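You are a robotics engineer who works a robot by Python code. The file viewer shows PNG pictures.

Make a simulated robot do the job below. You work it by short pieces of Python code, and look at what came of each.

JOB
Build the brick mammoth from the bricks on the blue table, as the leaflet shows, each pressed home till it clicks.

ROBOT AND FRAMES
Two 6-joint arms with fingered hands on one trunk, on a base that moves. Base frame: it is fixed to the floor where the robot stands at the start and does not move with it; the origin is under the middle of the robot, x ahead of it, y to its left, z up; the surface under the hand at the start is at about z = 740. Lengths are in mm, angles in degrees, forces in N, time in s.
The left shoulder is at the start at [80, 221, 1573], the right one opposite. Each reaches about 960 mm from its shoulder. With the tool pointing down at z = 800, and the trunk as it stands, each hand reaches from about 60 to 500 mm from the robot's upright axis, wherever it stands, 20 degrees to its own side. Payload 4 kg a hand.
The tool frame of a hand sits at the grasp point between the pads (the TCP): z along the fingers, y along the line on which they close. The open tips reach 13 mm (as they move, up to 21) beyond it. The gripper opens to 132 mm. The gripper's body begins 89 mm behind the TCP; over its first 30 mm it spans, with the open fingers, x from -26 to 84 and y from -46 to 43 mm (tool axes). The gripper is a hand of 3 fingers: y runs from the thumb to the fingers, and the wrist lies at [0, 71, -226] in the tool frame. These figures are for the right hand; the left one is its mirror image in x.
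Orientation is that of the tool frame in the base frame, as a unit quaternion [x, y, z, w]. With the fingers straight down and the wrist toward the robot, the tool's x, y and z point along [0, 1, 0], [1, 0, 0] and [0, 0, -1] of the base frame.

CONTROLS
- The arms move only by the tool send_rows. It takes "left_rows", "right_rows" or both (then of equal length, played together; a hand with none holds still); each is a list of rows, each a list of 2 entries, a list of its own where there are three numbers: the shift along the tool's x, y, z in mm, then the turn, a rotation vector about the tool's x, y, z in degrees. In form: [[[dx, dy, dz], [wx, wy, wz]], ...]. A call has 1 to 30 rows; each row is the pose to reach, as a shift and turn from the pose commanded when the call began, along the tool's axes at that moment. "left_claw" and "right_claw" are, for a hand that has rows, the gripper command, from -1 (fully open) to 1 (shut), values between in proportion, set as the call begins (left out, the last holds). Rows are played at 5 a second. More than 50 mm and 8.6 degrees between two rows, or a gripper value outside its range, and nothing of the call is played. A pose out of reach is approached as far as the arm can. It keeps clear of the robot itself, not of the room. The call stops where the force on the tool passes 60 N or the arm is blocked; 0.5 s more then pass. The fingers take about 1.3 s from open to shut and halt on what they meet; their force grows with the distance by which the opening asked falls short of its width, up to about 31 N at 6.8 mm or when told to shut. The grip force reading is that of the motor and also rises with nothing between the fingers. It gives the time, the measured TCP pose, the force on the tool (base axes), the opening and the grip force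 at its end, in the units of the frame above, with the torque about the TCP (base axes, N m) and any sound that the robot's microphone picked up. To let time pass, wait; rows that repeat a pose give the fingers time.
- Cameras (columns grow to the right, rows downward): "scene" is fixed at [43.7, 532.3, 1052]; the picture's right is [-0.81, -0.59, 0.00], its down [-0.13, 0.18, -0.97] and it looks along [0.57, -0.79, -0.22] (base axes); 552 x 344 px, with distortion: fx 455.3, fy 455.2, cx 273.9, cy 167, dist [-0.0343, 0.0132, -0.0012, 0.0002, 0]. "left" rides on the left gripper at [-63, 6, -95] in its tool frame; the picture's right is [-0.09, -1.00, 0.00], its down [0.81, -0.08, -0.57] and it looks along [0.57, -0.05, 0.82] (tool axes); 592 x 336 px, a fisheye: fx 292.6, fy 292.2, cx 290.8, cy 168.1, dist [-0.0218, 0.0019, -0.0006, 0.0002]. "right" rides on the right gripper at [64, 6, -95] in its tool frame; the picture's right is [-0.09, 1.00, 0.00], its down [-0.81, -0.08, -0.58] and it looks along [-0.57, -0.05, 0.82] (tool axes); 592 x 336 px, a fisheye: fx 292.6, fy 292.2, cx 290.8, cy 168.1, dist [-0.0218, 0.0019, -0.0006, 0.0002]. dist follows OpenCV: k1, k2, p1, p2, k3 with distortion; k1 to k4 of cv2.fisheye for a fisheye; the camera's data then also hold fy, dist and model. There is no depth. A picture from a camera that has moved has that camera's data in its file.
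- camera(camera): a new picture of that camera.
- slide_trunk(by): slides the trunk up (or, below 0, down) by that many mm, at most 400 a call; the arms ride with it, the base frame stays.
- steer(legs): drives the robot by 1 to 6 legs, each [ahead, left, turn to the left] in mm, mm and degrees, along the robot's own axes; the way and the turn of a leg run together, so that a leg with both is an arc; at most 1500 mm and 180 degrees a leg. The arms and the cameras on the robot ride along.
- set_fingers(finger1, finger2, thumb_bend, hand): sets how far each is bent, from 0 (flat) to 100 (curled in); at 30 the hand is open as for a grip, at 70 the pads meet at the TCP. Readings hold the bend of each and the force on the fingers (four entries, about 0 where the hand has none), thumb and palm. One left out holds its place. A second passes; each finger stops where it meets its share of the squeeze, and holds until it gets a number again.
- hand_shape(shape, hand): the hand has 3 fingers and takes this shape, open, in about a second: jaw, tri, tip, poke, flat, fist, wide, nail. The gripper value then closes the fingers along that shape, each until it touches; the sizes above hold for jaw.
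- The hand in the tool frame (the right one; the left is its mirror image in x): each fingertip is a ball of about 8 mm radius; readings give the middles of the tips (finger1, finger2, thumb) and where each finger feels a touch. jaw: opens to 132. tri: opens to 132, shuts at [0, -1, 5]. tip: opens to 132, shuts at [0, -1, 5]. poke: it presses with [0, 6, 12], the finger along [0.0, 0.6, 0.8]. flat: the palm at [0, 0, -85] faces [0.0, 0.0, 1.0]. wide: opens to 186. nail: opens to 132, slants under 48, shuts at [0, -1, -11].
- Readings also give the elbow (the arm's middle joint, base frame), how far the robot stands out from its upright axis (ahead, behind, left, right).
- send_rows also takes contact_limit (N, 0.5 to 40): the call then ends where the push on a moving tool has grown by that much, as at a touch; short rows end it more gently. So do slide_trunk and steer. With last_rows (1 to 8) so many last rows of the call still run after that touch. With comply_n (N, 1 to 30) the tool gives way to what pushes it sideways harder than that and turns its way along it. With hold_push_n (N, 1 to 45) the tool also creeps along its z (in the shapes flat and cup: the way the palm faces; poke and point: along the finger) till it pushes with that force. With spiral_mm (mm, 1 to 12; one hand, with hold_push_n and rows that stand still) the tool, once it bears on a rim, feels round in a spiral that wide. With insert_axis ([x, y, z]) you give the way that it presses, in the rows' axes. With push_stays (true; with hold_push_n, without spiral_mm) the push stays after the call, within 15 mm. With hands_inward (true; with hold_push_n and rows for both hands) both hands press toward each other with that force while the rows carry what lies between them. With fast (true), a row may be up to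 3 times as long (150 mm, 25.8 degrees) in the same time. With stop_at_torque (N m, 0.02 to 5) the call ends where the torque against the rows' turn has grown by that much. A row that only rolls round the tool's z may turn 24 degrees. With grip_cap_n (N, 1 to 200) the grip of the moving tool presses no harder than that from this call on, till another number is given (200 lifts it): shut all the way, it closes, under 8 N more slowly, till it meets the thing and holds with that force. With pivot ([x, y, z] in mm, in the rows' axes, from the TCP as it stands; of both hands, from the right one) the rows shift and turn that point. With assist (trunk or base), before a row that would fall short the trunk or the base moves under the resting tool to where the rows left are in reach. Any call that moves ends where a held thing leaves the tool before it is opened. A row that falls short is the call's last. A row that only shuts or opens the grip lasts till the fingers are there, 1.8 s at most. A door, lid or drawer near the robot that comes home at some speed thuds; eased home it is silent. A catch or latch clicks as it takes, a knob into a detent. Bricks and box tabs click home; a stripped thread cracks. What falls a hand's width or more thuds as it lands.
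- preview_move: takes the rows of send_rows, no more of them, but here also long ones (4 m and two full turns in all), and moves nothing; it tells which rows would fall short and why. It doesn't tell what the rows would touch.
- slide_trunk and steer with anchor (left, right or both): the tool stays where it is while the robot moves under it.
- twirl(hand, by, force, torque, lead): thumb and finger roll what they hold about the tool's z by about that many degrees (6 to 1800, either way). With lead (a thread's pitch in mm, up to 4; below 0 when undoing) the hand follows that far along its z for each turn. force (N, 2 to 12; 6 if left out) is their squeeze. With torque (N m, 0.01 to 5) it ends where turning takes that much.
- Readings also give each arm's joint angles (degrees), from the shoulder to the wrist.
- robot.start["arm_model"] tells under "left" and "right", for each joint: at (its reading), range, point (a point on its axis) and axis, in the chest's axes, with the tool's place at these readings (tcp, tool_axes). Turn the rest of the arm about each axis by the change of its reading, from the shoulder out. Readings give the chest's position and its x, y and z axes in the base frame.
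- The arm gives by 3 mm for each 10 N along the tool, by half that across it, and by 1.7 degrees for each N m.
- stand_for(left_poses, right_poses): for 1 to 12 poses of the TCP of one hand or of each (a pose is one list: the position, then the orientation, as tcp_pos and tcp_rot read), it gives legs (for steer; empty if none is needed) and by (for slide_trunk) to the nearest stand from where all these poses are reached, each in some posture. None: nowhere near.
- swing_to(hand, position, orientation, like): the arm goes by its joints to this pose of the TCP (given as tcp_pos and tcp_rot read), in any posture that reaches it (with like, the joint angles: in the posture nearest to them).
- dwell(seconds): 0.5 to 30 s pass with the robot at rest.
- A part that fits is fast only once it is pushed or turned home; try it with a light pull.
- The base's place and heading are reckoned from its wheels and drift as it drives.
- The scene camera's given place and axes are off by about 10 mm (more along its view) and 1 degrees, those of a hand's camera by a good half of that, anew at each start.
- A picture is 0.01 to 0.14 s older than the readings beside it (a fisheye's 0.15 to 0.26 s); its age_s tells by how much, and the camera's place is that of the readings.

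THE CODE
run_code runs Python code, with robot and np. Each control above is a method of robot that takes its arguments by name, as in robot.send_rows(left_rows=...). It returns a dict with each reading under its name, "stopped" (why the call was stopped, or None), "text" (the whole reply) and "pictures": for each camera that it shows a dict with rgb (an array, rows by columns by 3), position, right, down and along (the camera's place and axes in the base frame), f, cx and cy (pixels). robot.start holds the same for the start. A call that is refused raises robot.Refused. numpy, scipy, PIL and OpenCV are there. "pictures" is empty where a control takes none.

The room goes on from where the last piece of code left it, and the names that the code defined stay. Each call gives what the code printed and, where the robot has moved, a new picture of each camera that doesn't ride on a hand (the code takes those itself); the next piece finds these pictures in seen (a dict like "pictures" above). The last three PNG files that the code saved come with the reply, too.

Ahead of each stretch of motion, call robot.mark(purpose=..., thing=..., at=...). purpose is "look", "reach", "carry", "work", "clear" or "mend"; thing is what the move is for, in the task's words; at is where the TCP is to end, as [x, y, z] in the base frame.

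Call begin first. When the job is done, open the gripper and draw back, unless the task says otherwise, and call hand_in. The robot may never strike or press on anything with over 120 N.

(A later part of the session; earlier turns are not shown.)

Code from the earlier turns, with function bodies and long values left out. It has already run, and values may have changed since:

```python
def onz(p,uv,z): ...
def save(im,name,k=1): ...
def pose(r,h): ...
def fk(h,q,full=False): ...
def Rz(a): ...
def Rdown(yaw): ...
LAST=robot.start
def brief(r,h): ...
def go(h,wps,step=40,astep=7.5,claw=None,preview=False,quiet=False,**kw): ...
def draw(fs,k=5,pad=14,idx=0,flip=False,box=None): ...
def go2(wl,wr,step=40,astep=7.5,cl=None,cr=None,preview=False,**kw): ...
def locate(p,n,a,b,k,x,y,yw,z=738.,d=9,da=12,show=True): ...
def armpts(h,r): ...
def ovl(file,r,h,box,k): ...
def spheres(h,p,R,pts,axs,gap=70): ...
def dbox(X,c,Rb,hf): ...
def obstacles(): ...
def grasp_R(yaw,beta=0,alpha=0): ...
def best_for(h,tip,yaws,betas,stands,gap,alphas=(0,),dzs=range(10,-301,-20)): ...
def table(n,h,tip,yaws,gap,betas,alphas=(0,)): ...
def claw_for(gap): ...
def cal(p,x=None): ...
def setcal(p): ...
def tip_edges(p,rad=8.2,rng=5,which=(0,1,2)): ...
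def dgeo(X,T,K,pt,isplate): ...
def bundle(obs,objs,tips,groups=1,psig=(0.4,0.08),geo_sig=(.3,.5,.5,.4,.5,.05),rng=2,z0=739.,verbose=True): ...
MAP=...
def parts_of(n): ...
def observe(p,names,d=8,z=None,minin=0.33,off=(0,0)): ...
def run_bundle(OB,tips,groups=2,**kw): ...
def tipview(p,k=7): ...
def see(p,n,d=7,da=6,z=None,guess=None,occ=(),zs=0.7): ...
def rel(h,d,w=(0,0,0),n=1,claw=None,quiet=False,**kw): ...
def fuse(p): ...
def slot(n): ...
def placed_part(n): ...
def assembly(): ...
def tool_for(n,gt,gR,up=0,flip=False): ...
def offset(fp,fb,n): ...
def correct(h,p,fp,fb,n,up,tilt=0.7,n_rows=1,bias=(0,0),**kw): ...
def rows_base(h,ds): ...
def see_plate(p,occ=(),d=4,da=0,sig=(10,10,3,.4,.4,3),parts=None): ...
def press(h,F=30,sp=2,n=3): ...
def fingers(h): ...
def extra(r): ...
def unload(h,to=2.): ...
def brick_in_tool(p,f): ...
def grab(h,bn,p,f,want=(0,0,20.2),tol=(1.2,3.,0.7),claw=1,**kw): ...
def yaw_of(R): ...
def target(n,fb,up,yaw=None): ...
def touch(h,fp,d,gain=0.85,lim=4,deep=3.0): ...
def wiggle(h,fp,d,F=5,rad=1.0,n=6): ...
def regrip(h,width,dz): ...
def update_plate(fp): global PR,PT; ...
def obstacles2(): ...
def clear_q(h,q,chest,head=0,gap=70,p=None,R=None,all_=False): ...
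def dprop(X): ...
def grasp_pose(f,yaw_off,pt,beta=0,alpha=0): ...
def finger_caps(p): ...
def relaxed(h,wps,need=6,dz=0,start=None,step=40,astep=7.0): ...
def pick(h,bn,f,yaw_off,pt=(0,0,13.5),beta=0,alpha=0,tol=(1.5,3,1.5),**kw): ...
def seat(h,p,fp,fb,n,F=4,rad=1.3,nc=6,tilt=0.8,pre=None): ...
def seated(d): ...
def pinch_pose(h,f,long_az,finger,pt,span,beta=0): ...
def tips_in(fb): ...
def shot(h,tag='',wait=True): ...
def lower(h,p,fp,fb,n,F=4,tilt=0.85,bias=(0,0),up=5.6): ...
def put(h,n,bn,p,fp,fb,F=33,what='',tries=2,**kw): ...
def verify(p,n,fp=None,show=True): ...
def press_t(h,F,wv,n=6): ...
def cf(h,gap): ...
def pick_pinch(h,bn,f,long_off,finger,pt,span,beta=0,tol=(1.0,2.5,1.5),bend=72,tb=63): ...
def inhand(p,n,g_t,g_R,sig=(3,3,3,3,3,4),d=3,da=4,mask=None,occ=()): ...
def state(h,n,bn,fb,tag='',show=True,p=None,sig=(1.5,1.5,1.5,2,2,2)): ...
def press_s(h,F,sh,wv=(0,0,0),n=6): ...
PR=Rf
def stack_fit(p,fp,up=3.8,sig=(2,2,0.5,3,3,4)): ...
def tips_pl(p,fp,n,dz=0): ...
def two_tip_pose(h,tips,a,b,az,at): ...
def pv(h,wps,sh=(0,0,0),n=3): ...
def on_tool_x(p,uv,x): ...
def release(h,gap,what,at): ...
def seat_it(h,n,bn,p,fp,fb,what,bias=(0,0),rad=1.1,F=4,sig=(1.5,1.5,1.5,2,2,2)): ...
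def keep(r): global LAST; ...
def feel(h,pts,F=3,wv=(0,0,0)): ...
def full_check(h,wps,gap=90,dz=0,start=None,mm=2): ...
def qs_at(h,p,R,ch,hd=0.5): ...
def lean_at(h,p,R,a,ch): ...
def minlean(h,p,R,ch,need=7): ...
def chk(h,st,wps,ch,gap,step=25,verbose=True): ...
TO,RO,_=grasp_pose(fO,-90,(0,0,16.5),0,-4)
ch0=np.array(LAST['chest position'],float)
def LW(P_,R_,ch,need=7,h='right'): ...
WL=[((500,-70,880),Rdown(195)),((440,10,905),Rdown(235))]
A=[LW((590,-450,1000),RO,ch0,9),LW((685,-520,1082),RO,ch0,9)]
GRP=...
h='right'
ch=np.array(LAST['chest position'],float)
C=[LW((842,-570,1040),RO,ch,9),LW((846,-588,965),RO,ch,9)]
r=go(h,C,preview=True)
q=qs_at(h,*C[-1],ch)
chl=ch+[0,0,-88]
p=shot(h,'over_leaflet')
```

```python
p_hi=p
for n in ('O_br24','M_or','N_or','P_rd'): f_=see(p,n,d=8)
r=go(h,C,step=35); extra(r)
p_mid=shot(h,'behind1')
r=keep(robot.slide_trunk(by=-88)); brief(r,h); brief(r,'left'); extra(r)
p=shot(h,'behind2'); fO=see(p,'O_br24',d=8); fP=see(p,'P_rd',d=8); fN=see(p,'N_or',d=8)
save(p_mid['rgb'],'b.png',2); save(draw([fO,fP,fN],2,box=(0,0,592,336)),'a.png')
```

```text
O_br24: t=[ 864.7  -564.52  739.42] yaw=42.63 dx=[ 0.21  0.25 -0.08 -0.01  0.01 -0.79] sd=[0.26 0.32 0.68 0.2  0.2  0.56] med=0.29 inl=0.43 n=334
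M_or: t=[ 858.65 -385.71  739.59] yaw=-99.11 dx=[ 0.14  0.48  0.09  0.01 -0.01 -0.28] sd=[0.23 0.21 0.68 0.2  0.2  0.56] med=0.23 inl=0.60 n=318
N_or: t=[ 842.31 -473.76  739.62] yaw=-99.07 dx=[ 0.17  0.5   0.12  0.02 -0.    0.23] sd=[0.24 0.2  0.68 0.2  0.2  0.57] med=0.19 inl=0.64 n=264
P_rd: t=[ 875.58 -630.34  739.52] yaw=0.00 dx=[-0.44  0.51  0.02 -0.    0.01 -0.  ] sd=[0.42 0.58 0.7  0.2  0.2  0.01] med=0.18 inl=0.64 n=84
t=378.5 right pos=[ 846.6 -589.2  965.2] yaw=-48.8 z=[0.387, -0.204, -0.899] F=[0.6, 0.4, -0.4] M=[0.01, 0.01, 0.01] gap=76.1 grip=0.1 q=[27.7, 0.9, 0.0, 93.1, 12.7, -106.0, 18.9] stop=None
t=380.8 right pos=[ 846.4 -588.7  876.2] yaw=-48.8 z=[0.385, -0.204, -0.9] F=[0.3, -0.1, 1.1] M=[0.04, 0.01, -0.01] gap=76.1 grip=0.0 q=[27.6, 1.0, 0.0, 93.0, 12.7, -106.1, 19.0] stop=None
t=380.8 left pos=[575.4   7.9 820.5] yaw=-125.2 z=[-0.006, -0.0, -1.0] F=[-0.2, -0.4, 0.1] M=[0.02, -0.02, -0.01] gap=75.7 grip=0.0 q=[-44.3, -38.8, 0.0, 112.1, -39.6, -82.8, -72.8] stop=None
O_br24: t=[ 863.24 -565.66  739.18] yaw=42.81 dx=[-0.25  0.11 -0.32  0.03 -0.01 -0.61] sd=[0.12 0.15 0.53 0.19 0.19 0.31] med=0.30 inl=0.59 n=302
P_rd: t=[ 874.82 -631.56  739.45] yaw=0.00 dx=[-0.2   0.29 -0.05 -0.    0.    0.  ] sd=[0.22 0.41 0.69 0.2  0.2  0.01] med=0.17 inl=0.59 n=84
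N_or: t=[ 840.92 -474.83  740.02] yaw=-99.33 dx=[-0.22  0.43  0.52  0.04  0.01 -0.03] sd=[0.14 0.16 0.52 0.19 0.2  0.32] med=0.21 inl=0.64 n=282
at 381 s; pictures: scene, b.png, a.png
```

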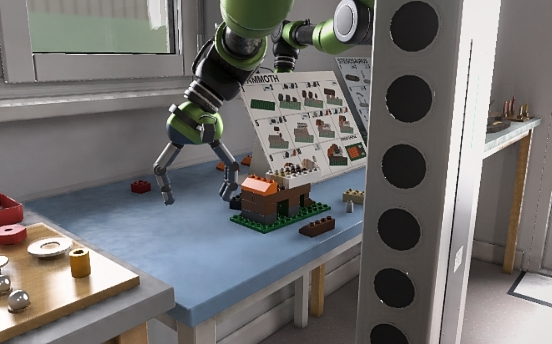

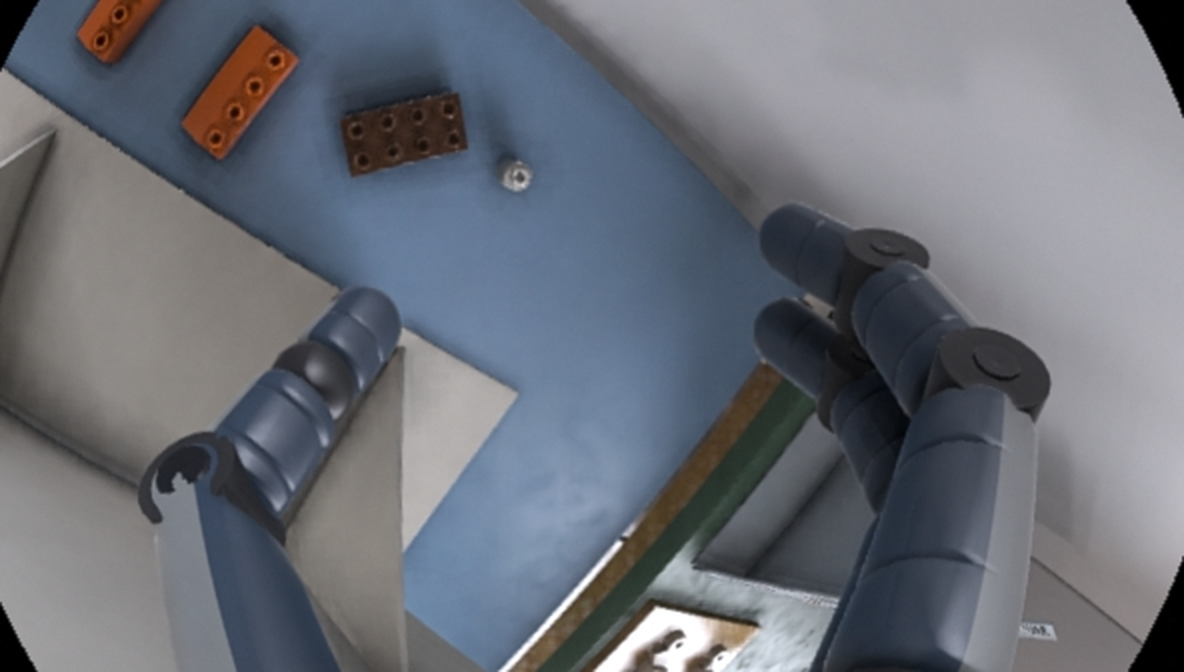

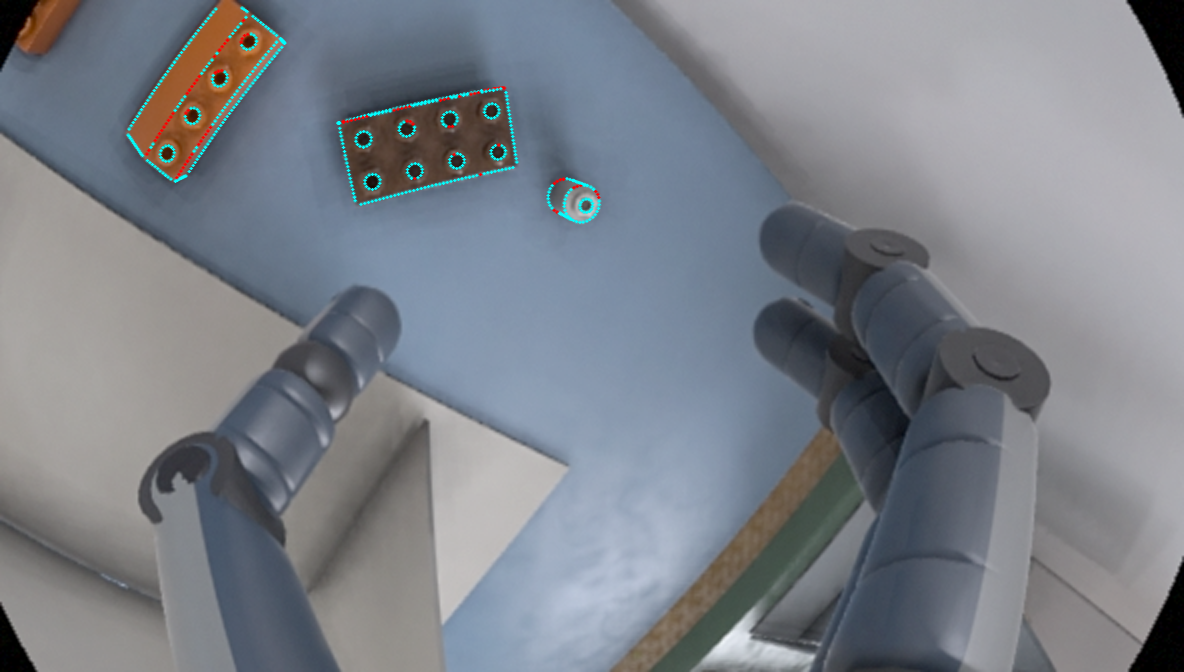

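```python
for n,f_ in (('O_br24',fO),('P_rd',fP),('N_or',fN)): MAP[n]=(*f_['t'][:2],f_['yaw'])
MAP['M_or']=(857.4,-386.7,-99.1)
print('sill top corner',onz(p_hi,np.array([(562/2,104/2),(617/2,32/2),(450/2,12/2)]),950).round(0),'front low',onz(p_hi,np.array([(531/2,117/2),(400/2,8/2)]),915).round(0))
save(p_hi['rgb'][0:90,170:340],'b.png',7)
chl=np.array(LAST['chest position'],float)
TO,RO,wantO=grasp_pose(fO,-90,(0,0,17.2),0,-4)
E=[((852,-578,830),lean_at(h,TO,RO,18,chl)),((860,-568,792),lean_at(h,TO,RO,12,chl))]
E2=[((862.5,-566,772),lean_at(h,TO,RO,6,chl)),(TO,RO)]
chk(h,pose(LAST,h),E+E2,chl,77,step=10); r=go(h,E+E2,preview=True)
```

```text
sill top corner [[ 930. -545.  950.]
 [ 984. -551.  950.]
 [ 935. -477.  950.]] front low [[ 932. -547.  915.]
 [ 941. -458.  915.]]
9/31le 10/36le 11/38le 11/37le 12/32le 13/28le 13/26le 14/24le 15/22si 15/18si 15/13si 16/11si 16/13si 17/15si | q [ 24.  26.   0.  38.  14. -97.  21.]
5 every row is in reach
right fingertips at the last pose, as now bent (base frame): [[904.0, -590.0, 760.0], [887.0, -607.0, 760.0], [832.0, -530.0, 755.0]]
at 381 s; pictures: scene, b.png
```

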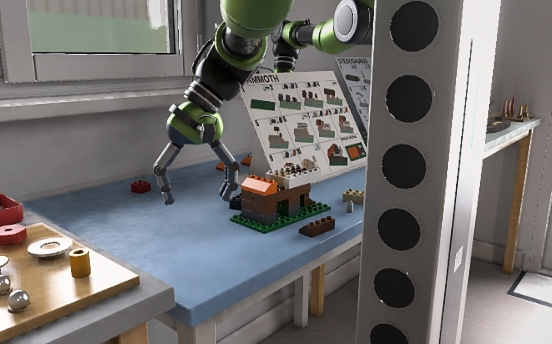

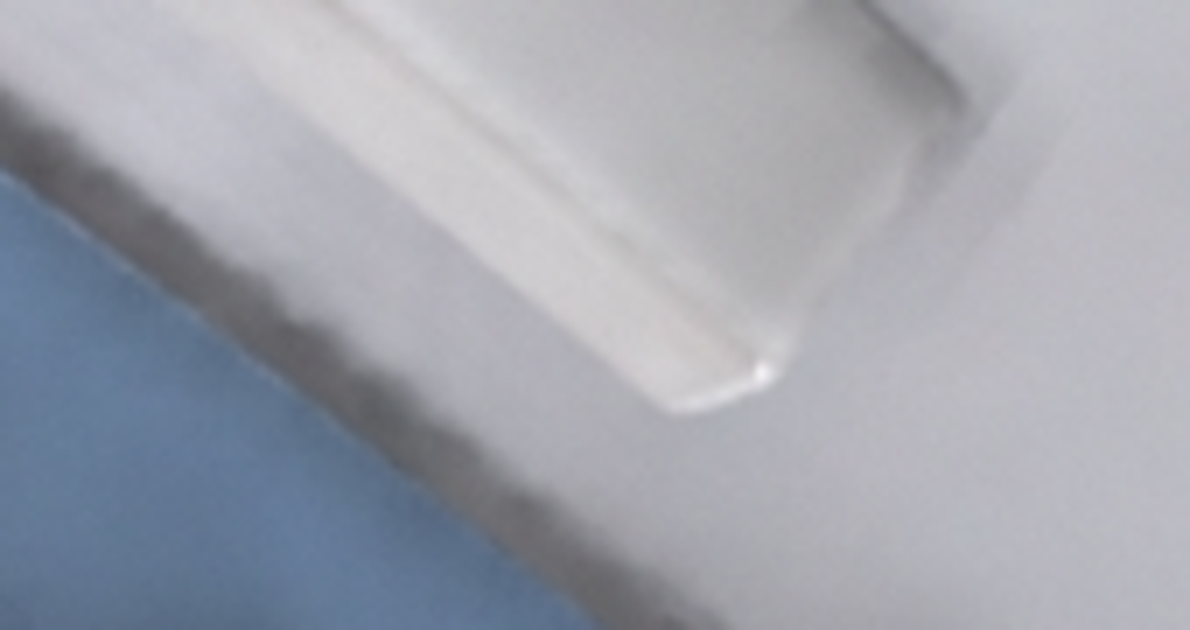

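```python
TO,RO,wantO=grasp_pose(fO,-90,(0,0,15.5),0,-3)
E=[((852,-578,830),lean_at(h,TO,RO,19,chl)),((860,-568,792),lean_at(h,TO,RO,13,chl))]
E2=[((862.5,-566,772),lean_at(h,TO,RO,7,chl)),(TO,RO)]
chk(h,pose(LAST,h),E+E2,chl,77,step=10)
r=go(h,E,step=30); extra(r)
p=shot(h,'over_O'); fO=see(p,'O_br24',d=3,da=2); TO,RO,wantO=grasp_pose(fO,-90,(0,0,15.5),0,-3); e=pose(LAST,h)[0]-p['tcp'][0]
r=go(h,[(TO+e+[-1,0.5,12],lean_at(h,TO,RO,7,chl)),(TO+e,RO)],step=12,contact_limit=6); extra(r)
p=shot(h,'pre_O'); f2=see(p,'O_br24',d=3,da=2,zs=1.0); print(wantO); brick_in_tool(p,f2); save(draw(f2,2,box=(0,0,592,336)),'a.png')
```

```text
9/31le 10/36le 11/37le 11/37le 12/31le 13/27le 13/25le 14/23le 15/22si 15/18si 15/13si 16/11si 17/13si 18/16si | q [ 24.  27.   0.  34.  14. -96.  21.]
t=383.0 right pos=[ 860.7 -565.5  794. ] yaw=-47.9 z=[0.24, -0.112, -0.964] F=[-0.9, -0.7, -0.8] M=[-0.01, 0.0, -0.02] gap=76.1 grip=0.1 q=[24.7, 10.4, 0.0, 67.8, 14.5, -100.1, 20.6] stop=None
O_br24: t=[ 863.38 -564.74  739.39] yaw=42.97 dx=[ 0.14 -0.08 -0.11  0.04  0.    0.16] sd=[0.11 0.14 0.3  0.19 0.19 0.24] med=0.28 inl=0.53 n=302
t=385.9 right pos=[ 865.5 -565.3  759.8] yaw=-47.0 z=[0.041, -0.04, -0.998] F=[0.1, 0.6, 0.3] M=[0.03, 0.0, 0.02] gap=76.1 grip=0.0 q=[24.0, 25.9, 0.0, 37.5, 14.1, -97.5, 20.8] stop=None
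O_br24: t=[ 863.62 -565.55  739.2 ] yaw=42.95 dx=[-0.62  0.11 -0.3   0.01  0.03  0.13] sd=[0.11 0.1  0.19 0.18 0.18 0.23] med=0.21 inl=0.56 n=295
[-0.   -0.81 20.48]
brick in tool [-0.86 -1.79 19.82]
at 386 s; pictures: scene, a.png
```

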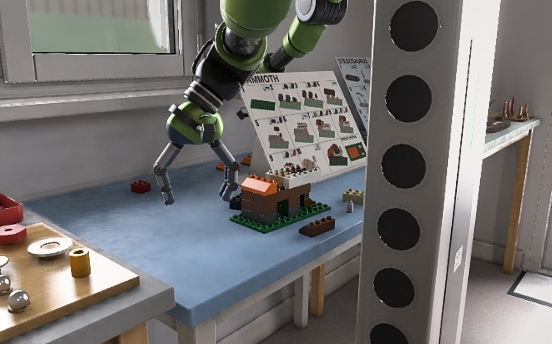

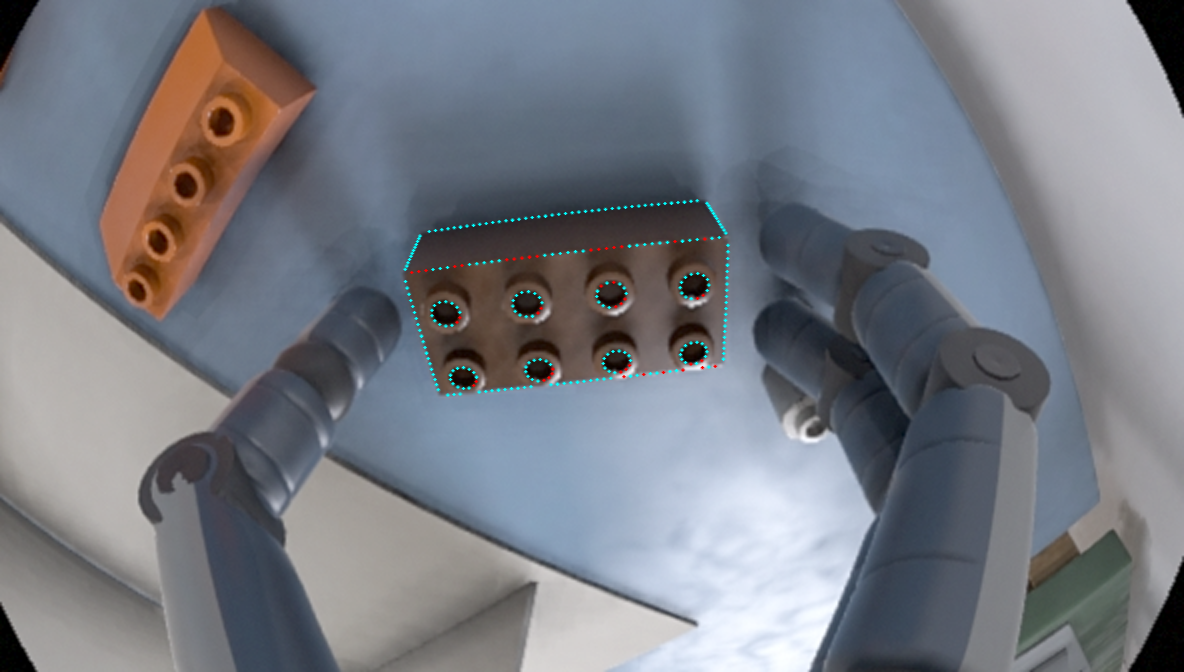

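```python
fb=grab(h,'O_br24',p,f2,want=wantO,tol=(0.6,2.5,0.9)); tips_in(fb); save(draw(fb,4,box=(130,30,470,270)),'b.png')
```

```text
brick in tool [-0.86 -1.79 19.82]
t=387.1 right pos=[ 863.2 -564.9  760. ] yaw=-47.0 z=[0.041, -0.04, -0.998] F=[0.3, -0.6, -0.1] M=[0.0, 0.03, -0.01] gap=76.1 grip=0.0 q=[24.1, 25.2, 0.0, 38.8, 14.1, -98.1, 20.9] stop=None
t=388.5 right pos=[ 862.8 -565.   759.9] yaw=-47.0 z=[0.041, -0.04, -0.998] F=[-0.6, -0.1, -0.1] M=[0.02, -0.01, 0.02] gap=57.8 grip=31.2 q=[24.1, 25.2, 0.0, 38.8, 14.1, -98.1, 20.9] stop=None
   tips [[12.3, 37.3, 5.5], [-12.1, 37.8, 4.9], [0.3, -35.7, 3.5]] bend [52.0, 52.0, 52.0] ff [15.8, 15.4, 0.0, 0.0, 31.2, 0.0] touch [[10.9, 33.3, 4.3], [-12.5, 33.3, 4.5], [-0.2, -31.0, 3.9]]
in hand O_br24: t=[ 0.49 -0.28 19.66] tilt=[ 0.58 -0.67] yaw=43.00 sd=[0.18 0.15 0.24 0.49 0.43 0.33] med=0.28 inl=0.49 n=266
tips in brick [[11.7, -36.5, 16.9], [-12.7, -36.9, 17.4], [-0.2, 36.5, 13.6]]
at 389 s; pictures: scene, b.png
```

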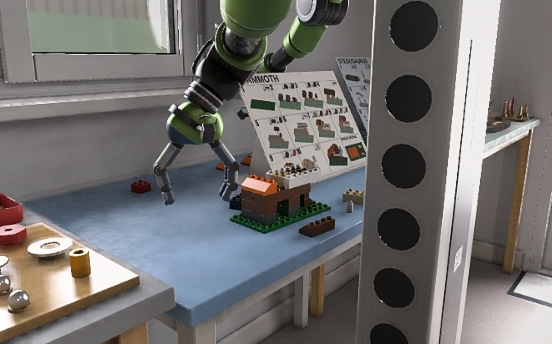

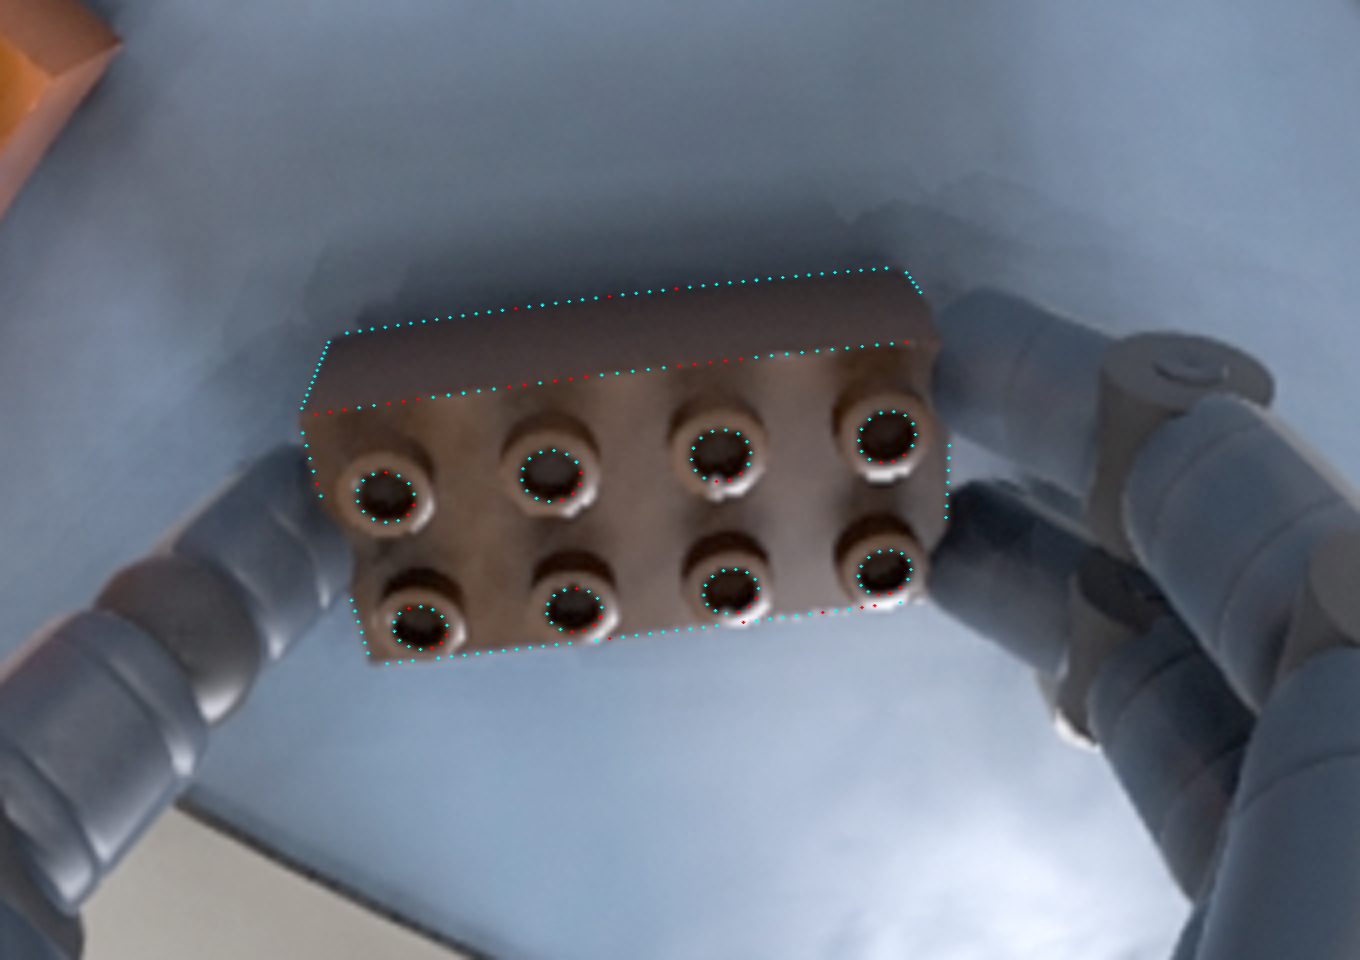

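```python
T,Rt=target('br24c',fb,0,-9)
robot.mark(purpose='carry',thing='brown 2x4 brick',at=T.tolist())
p0,R0=pose(LAST,h)
U=[(p0+[-1,-0.5,12],lean_at(h,TO,RO,6,chl)),((859,-568,792),lean_at(h,TO,RO,13,chl)),((852,-576,830),lean_at(h,TO,RO,19,chl)),((848,-575,876),lean_at(h,TO,RO,25,chl))]
mm,worst=chk(h,(p0,R0),U,chl,64,step=10)
if mm>3 and worst[0]>8:
    r=go(h,U,step=25); extra(r)
    r=keep(robot.slide_trunk(by=88)); brief(r,h); extra(r)
ch=np.array(LAST['chest position'],float)
B=[LW((835,-480,1055),Rdown(-38),ch,9),LW((745,-350,1075),Rdown(-25),ch,9),LW((640,-235,985),Rdown(-14),ch,9),(T+PR@[6,14,62],Rt),(T+[0,0,27],Rt)]
chk(h,pose(LAST,h),B,ch,64,step=30); r=go(h,B,preview=True)
```

```text
target [ 534.8  -147.21  823.13] -9.0
16/13si 15/11si 15/13si 15/18si 15/22le 14/23le 13/24le 13/27le 13/30le 12/35le 12/34le 11/32le 11/28le 11/25le | q [  27.   -0.    0.   94.   15. -104.   19.]
t=391.1 right pos=[ 847.7 -575.   876.4] yaw=-50.0 z=[0.423, -0.185, -0.887] F=[-0.4, -0.4, -0.9] M=[-0.02, -0.01, -0.02] gap=57.5 grip=30.7 q=[27.1, -0.9, 0.0, 94.7, 15.0, -104.1, 19.1] stop=None
t=392.9 right pos=[ 847.7 -575.9  964.9] yaw=-50.0 z=[0.423, -0.185, -0.887] F=[0.3, 0.3, 0.4] M=[0.0, 0.02, 0.0] gap=57.5 grip=31.1 q=[27.1, -0.8, 0.0, 94.7, 14.9, -104.1, 19.1] stop=None
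10/52le 10/46le 10/46le 10/52le 11/59le 10/49le 9/42le 9/33le 9/31le 9/37le 9/44le 9/49le 9/33le 9/26le 9/32le 9/40le 11/54le 13/66le 15/79le 17/92le 18/107le 20/121le 24/124le 27/125le | q [-62. -11.   0.  85.  34. -88.  65.]
19 every row is in reach
right fingertips at the last pose, as now bent (base frame): [[576.0, -140.0, 847.0], [572.0, -164.0, 847.0], [501.0, -140.0, 844.0]]
at 393 s; pictures: scene
```

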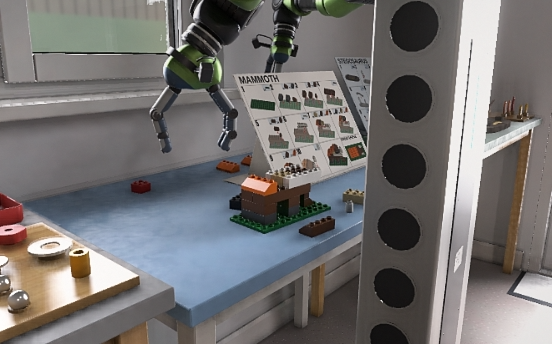

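```python
def hand_sph(h,p_,R_,gap,ch=None):
    ch=np.array(LAST['chest position'],float) if ch is None else ch
    q=qs_at(h,p_,R_,ch); a,Ra,pts,axs=fk(h,q,True); CR=Rz(0.5)
    return spheres(h,CR@a+ch,CR@Ra,pts@CR.T+ch,axs@CR.T,gap)
def hh(pl,pr,gl=76,gr=64):
    X,r1=hand_sph('left',*pl,gl); Y,r2=hand_sph('right',*pr,gr); return (np.linalg.norm(X[:,None]-Y[None],axis=2)-r1[:,None]-r2[None]).min()
pl=pose(LAST,'left'); WL=[((570,70,908),pl[1])]
print(hh(pl,(T+[0,0,27],Rt)),hh((np.array(WL[0][0],float),pl[1]),(T+[0,0,27],Rt)))
r=go2(WL,B,preview=True)
if 'every row' in r['text']:
    r=go2(WL,B,step=45); extra(r)
    p,fp,fb,d,w=state(h,'br24c','O_br24',fb); tips_in(fb)
```

```text
15.59240057835769 71.53694657606422
19 every row is in reach
left fingertips at the last pose, as now bent (base frame): [[533.0, 39.0, 902.0], [552.0, 25.0, 902.0], [596.0, 108.0, 903.0]]
right fingertips at the last pose, as now bent (base frame): [[576.0, -140.0, 847.0], [572.0, -164.0, 847.0], [501.0, -140.0, 844.0]]
t=397.7 left pos=[570.   68.9 905.4] yaw=-125.3 z=[-0.004, -0.001, -1.0] F=[-0.7, 0.6, -0.6] M=[0.0, 0.02, 0.04] gap=75.7 grip=0.0 q=[-13.1, -43.5, 0.0, 113.3, -43.0, -60.3, -93.6] stop=None
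t=397.7 right pos=[ 537.9 -146.5  849.6] yaw=-9.1 z=[0.074, -0.003, -0.997] F=[1.2, 1.0, 0.2] M=[0.01, -0.04, 0.0] gap=57.5 grip=31.0 q=[-62.1, -10.3, 0.0, 84.6, 33.8, -87.4, 65.8] stop=None
plate: t=[ 531.1  -178.96  740.52] yaw=-99.05 dx=[ 0.04  0.29  1.02  0.05  0.18 -0.18] sd=[0.14 0.09 0.11 0.08 0.11 0.05] med=0.26 inl=0.49 n=1316
in hand O_br24: t=[ 0.75 -0.05 20.53] tilt=[-1.35  0.11] yaw=80.70 sd=[0.15 0.17 0.24 0.42 0.47 0.3 ] med=0.29 inl=0.48 n=267
offset i,j,up [-2.13  2.76 25.34] turn [ 1.53  0.09 -0.25]
tips in brick [[11.6, -36.5, 16.9], [-12.8, -37.1, 17.4], [-0.7, 36.4, 15.3]]
at 398 s; pictures: scene, a.png
```

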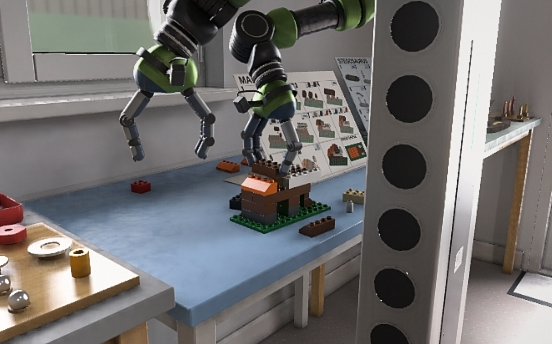

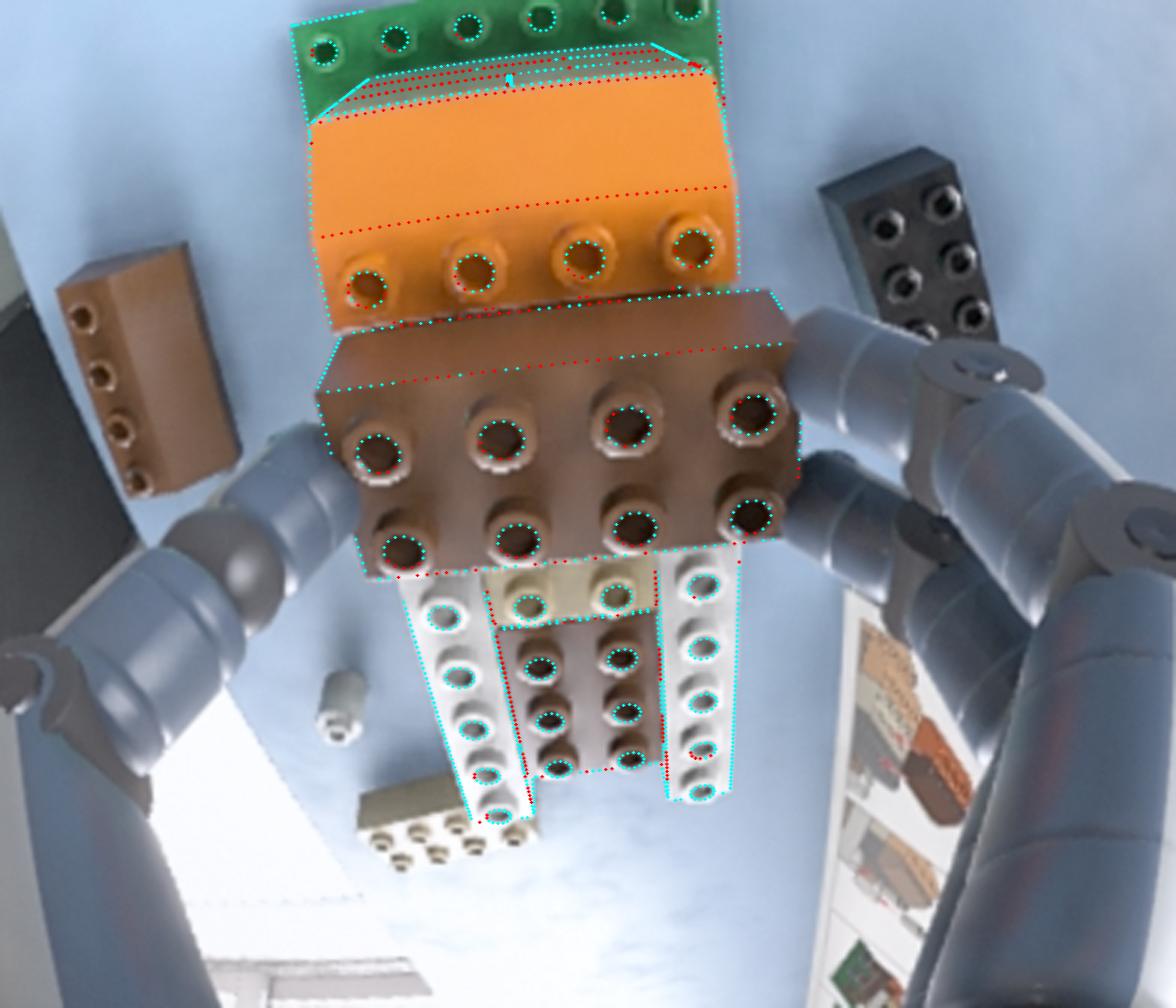

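```python
update_plate(fp)
r=correct(h,p,fp,fb,'br24c',20.5,tilt=0.9,n_rows=2); extra(r)
p,fp,fb,d,w=state(h,'br24c','O_br24',fb)
```

```text
offset i,j,up [-2.13  2.76 25.34] turn [ 1.53  0.09 -0.25]
t=399.0 right pos=[ 534.6 -147.7  844.1] yaw=-9.1 z=[0.052, -0.008, -0.999] F=[1.0, -0.2, 0.4] M=[-0.02, 0.02, 0.02] gap=57.5 grip=30.8 q=[-61.8, -9.9, 0.0, 83.2, 34.7, -87.4, 65.1] stop=None
plate: t=[ 531.17 -178.88  739.47] yaw=-99.08 dx=[ 0.07  0.08 -0.03 -0.05  0.14 -0.02] sd=[0.14 0.1  0.11 0.08 0.11 0.05] med=0.28 inl=0.49 n=1255
in hand O_br24: t=[ 0.71 -0.04 20.53] tilt=[-0.18  0.47] yaw=80.86 sd=[0.15 0.22 0.25 0.48 0.48 0.35] med=0.25 inl=0.47 n=225
offset i,j,up [ 0.48 -0.99 20.05] turn [ 0.39 -0.37 -0.07]
at 399 s; pictures: scene, a.png
```

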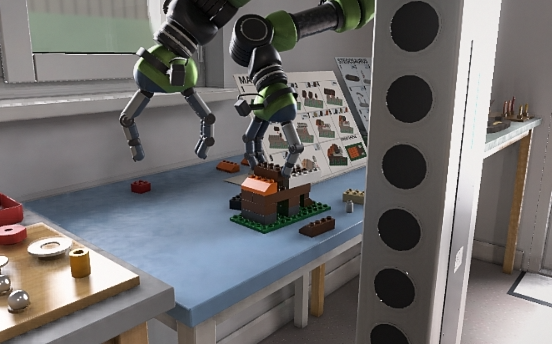

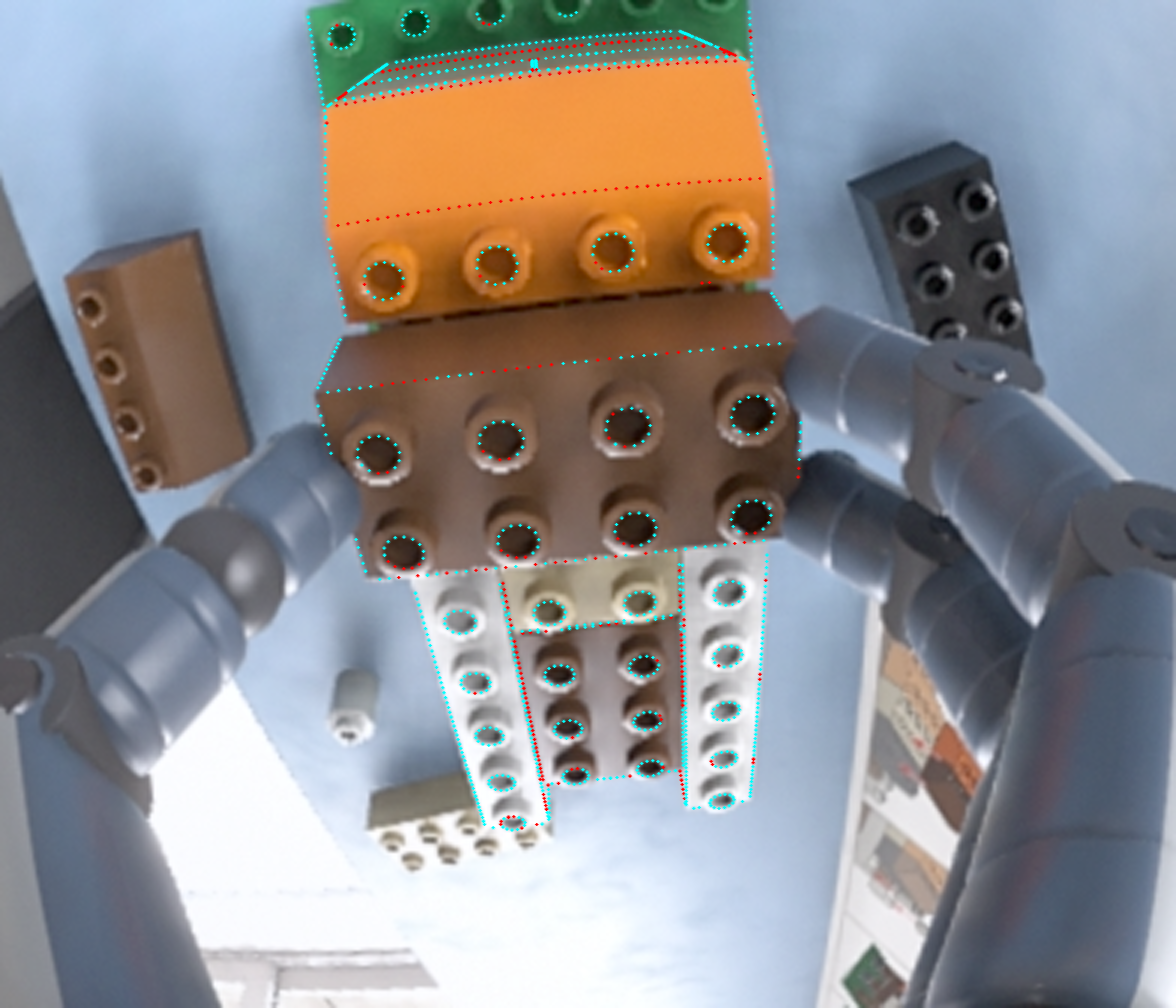

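```python
update_plate(fp)
robot.mark(purpose='work',thing='brown 2x4 brick',at=(pose(LAST,h)[0]-fp['R']@d).tolist())
r=feel(h,[(-0.5,0.6),(-0.5,0.6),(-1.0,0.6),(0.0,0.6),(-0.5,0.6),(-0.5,0.6),(-0.5,0.6)],F=3); fingers(h)
p,fp,fb,d,w=state(h,'br24c','O_br24',fb,sig=(0.7,0.7,0.7,1,1,1))
```

```text
t=401.5 right pos=[ 535.1 -147.7  837.9] yaw=-9.1 z=[0.052, -0.008, -0.999] F=[0.9, -0.2, 0.7] M=[-0.01, -0.05, -0.04] gap=57.5 grip=31.1 q=[-61.6, -9.4, 0.0, 81.4, 34.7, -86.6, 64.2] stop=None
   tips [[12.3, 37.3, 5.5], [-12.1, 37.8, 4.9], [0.3, -35.7, 3.5]] bend [52.0, 52.0, 52.0] ff [16.0, 16.3, 0.1, 0.0, 32.4, 0.0] touch [[11.6, 33.1, 5.8], [-12.0, 32.6, 4.9], [-0.3, -30.7, 2.7]]
plate: t=[ 531.33 -178.88  739.91] yaw=-99.06 dx=[ 0.16  0.    0.41 -0.02  0.1   0.02] sd=[0.14 0.09 0.1  0.08 0.1  0.05] med=0.30 inl=0.50 n=1301
in hand O_br24: t=[ 0.71 -0.04 20.47] tilt=[-0.23  0.54] yaw=80.92 sd=[0.17 0.23 0.26 0.45 0.48 0.35] med=0.24 inl=0.46 n=217
offset i,j,up [-0.07  0.06 13.9 ] turn [ 0.41 -0.46 -0.02]
at 402 s; pictures: scene, a.png
```

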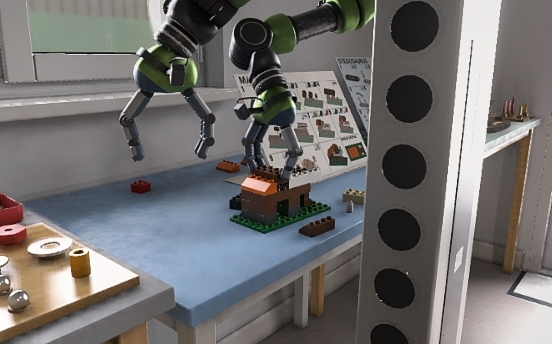

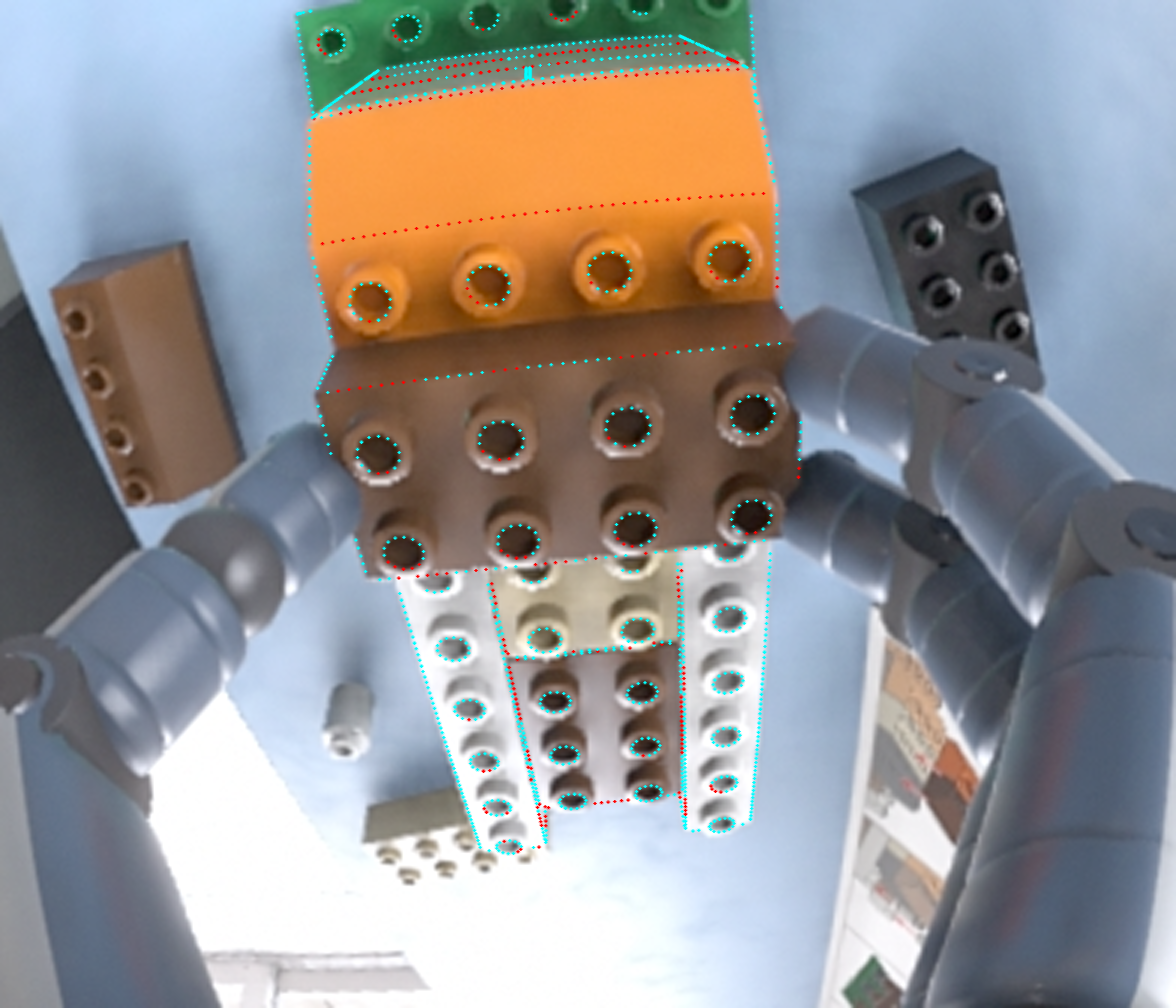

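```python
update_plate(fp)
r=rel(h,[0,0,-10.6],n=3,contact_limit=10); extra(r); fingers(h)
p,fp,fb,d,w=state(h,'br24c','O_br24',fb,sig=(0.7,0.7,0.7,1,1,1))
```

```text
t=402.7 right pos=[ 535.8 -147.6  828. ] yaw=-9.1 z=[0.052, -0.008, -0.999] F=[-0.9, 0.4, 1.4] M=[0.0, 0.07, 0.01] gap=57.5 grip=31.2 q=[-61.5, -8.7, 0.0, 78.9, 34.8, -85.2, 63.1] stop=None
   tips [[12.3, 37.3, 5.5], [-12.1, 37.8, 4.9], [0.3, -35.7, 3.5]] bend [52.0, 52.0, 52.0] ff [16.2, 16.1, 0.0, 0.1, 33.1, 0.0] touch [[12.4, 33.0, 5.4], [-12.1, 34.2, 5.2], [0.2, -30.9, 3.5]]
plate: t=[ 531.96 -177.98  739.5 ] yaw=-99.17 dx=[-0.17  0.1  -0.    0.06  0.07 -0.11] sd=[0.13 0.08 0.09 0.07 0.1  0.05] med=0.27 inl=0.49 n=1365
in hand O_br24: t=[ 0.78 -0.05 20.33] tilt=[-0.28  0.48] yaw=80.86 sd=[0.18 0.28 0.28 0.47 0.5  0.35] med=0.29 inl=0.48 n=210
offset i,j,up [ 0.06 -0.03  3.45] turn [ 0.42 -0.48  0.03]
at 403 s; pictures: scene, a.png
```

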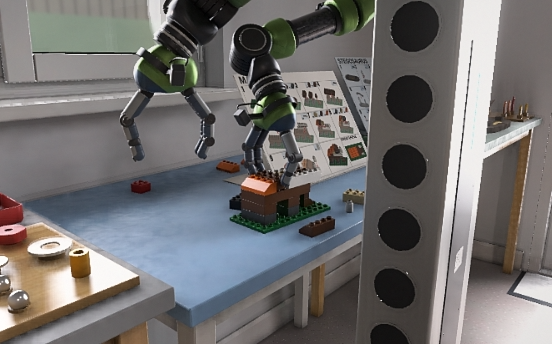

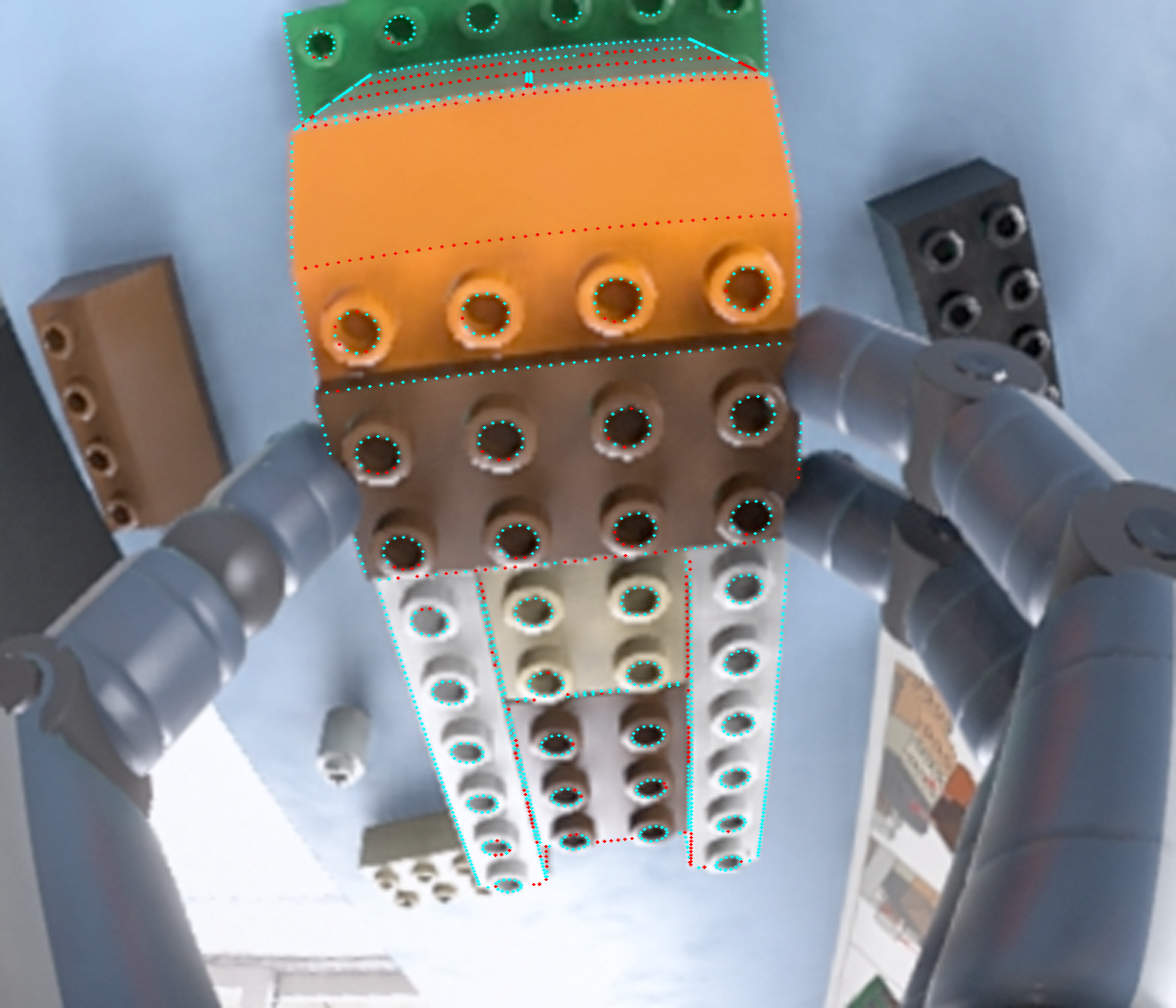

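```python
update_plate(fp)
r=press_s(h,33,[0,0,0])
p,fp,fb,d,w=state(h,'br24c','O_br24',fb); tips_in(fb)
```

```text
!! 404.6 heard: click
t=404.6 right pos=[ 535.7 -147.   821.9] yaw=-9.0 z=[0.054, -0.001, -0.999] F=[-1.8, -5.0, 29.6] M=[0.0, -0.04, -0.03] gap=58.0 grip=30.8 q=[-61.4, -8.1, 0.0, 77.2, 34.9, -84.0, 62.3] stop=None
   > heard: click
   tips [[12.3, 37.3, 5.5], [-12.1, 37.8, 4.9], [0.4, -36.1, 1.4]] bend [52.0, 52.0, 51.0] ff [17.6, 17.6, 0.1, 0.1, 36.3, 0.0] touch [[12.2, 33.3, 3.5], [-12.2, 34.0, 4.5], [0.4, -29.8, 2.9]]
plate: t=[ 532.7  -178.39  740.05] yaw=-99.07 dx=[-0.06  0.39  0.55  0.19 -0.03  0.1 ] sd=[0.13 0.08 0.08 0.06 0.1  0.05] med=0.28 inl=0.50 n=1453
in hand O_br24: t=[ 0.29  0.18 18.42] tilt=[0.35 0.52] yaw=81.04 sd=[0.21 0.47 0.33 0.93 0.6  0.42] med=0.30 inl=0.51 n=131
offset i,j,up [ 0.38 -0.14 -0.3 ] turn [-0.26 -0.76  0.11]
tips in brick [[11.7, -36.3, 15.2], [-12.7, -36.8, 15.5], [-0.1, 37.2, 14.9]]
at 405 s; pictures: scene, a.png
```

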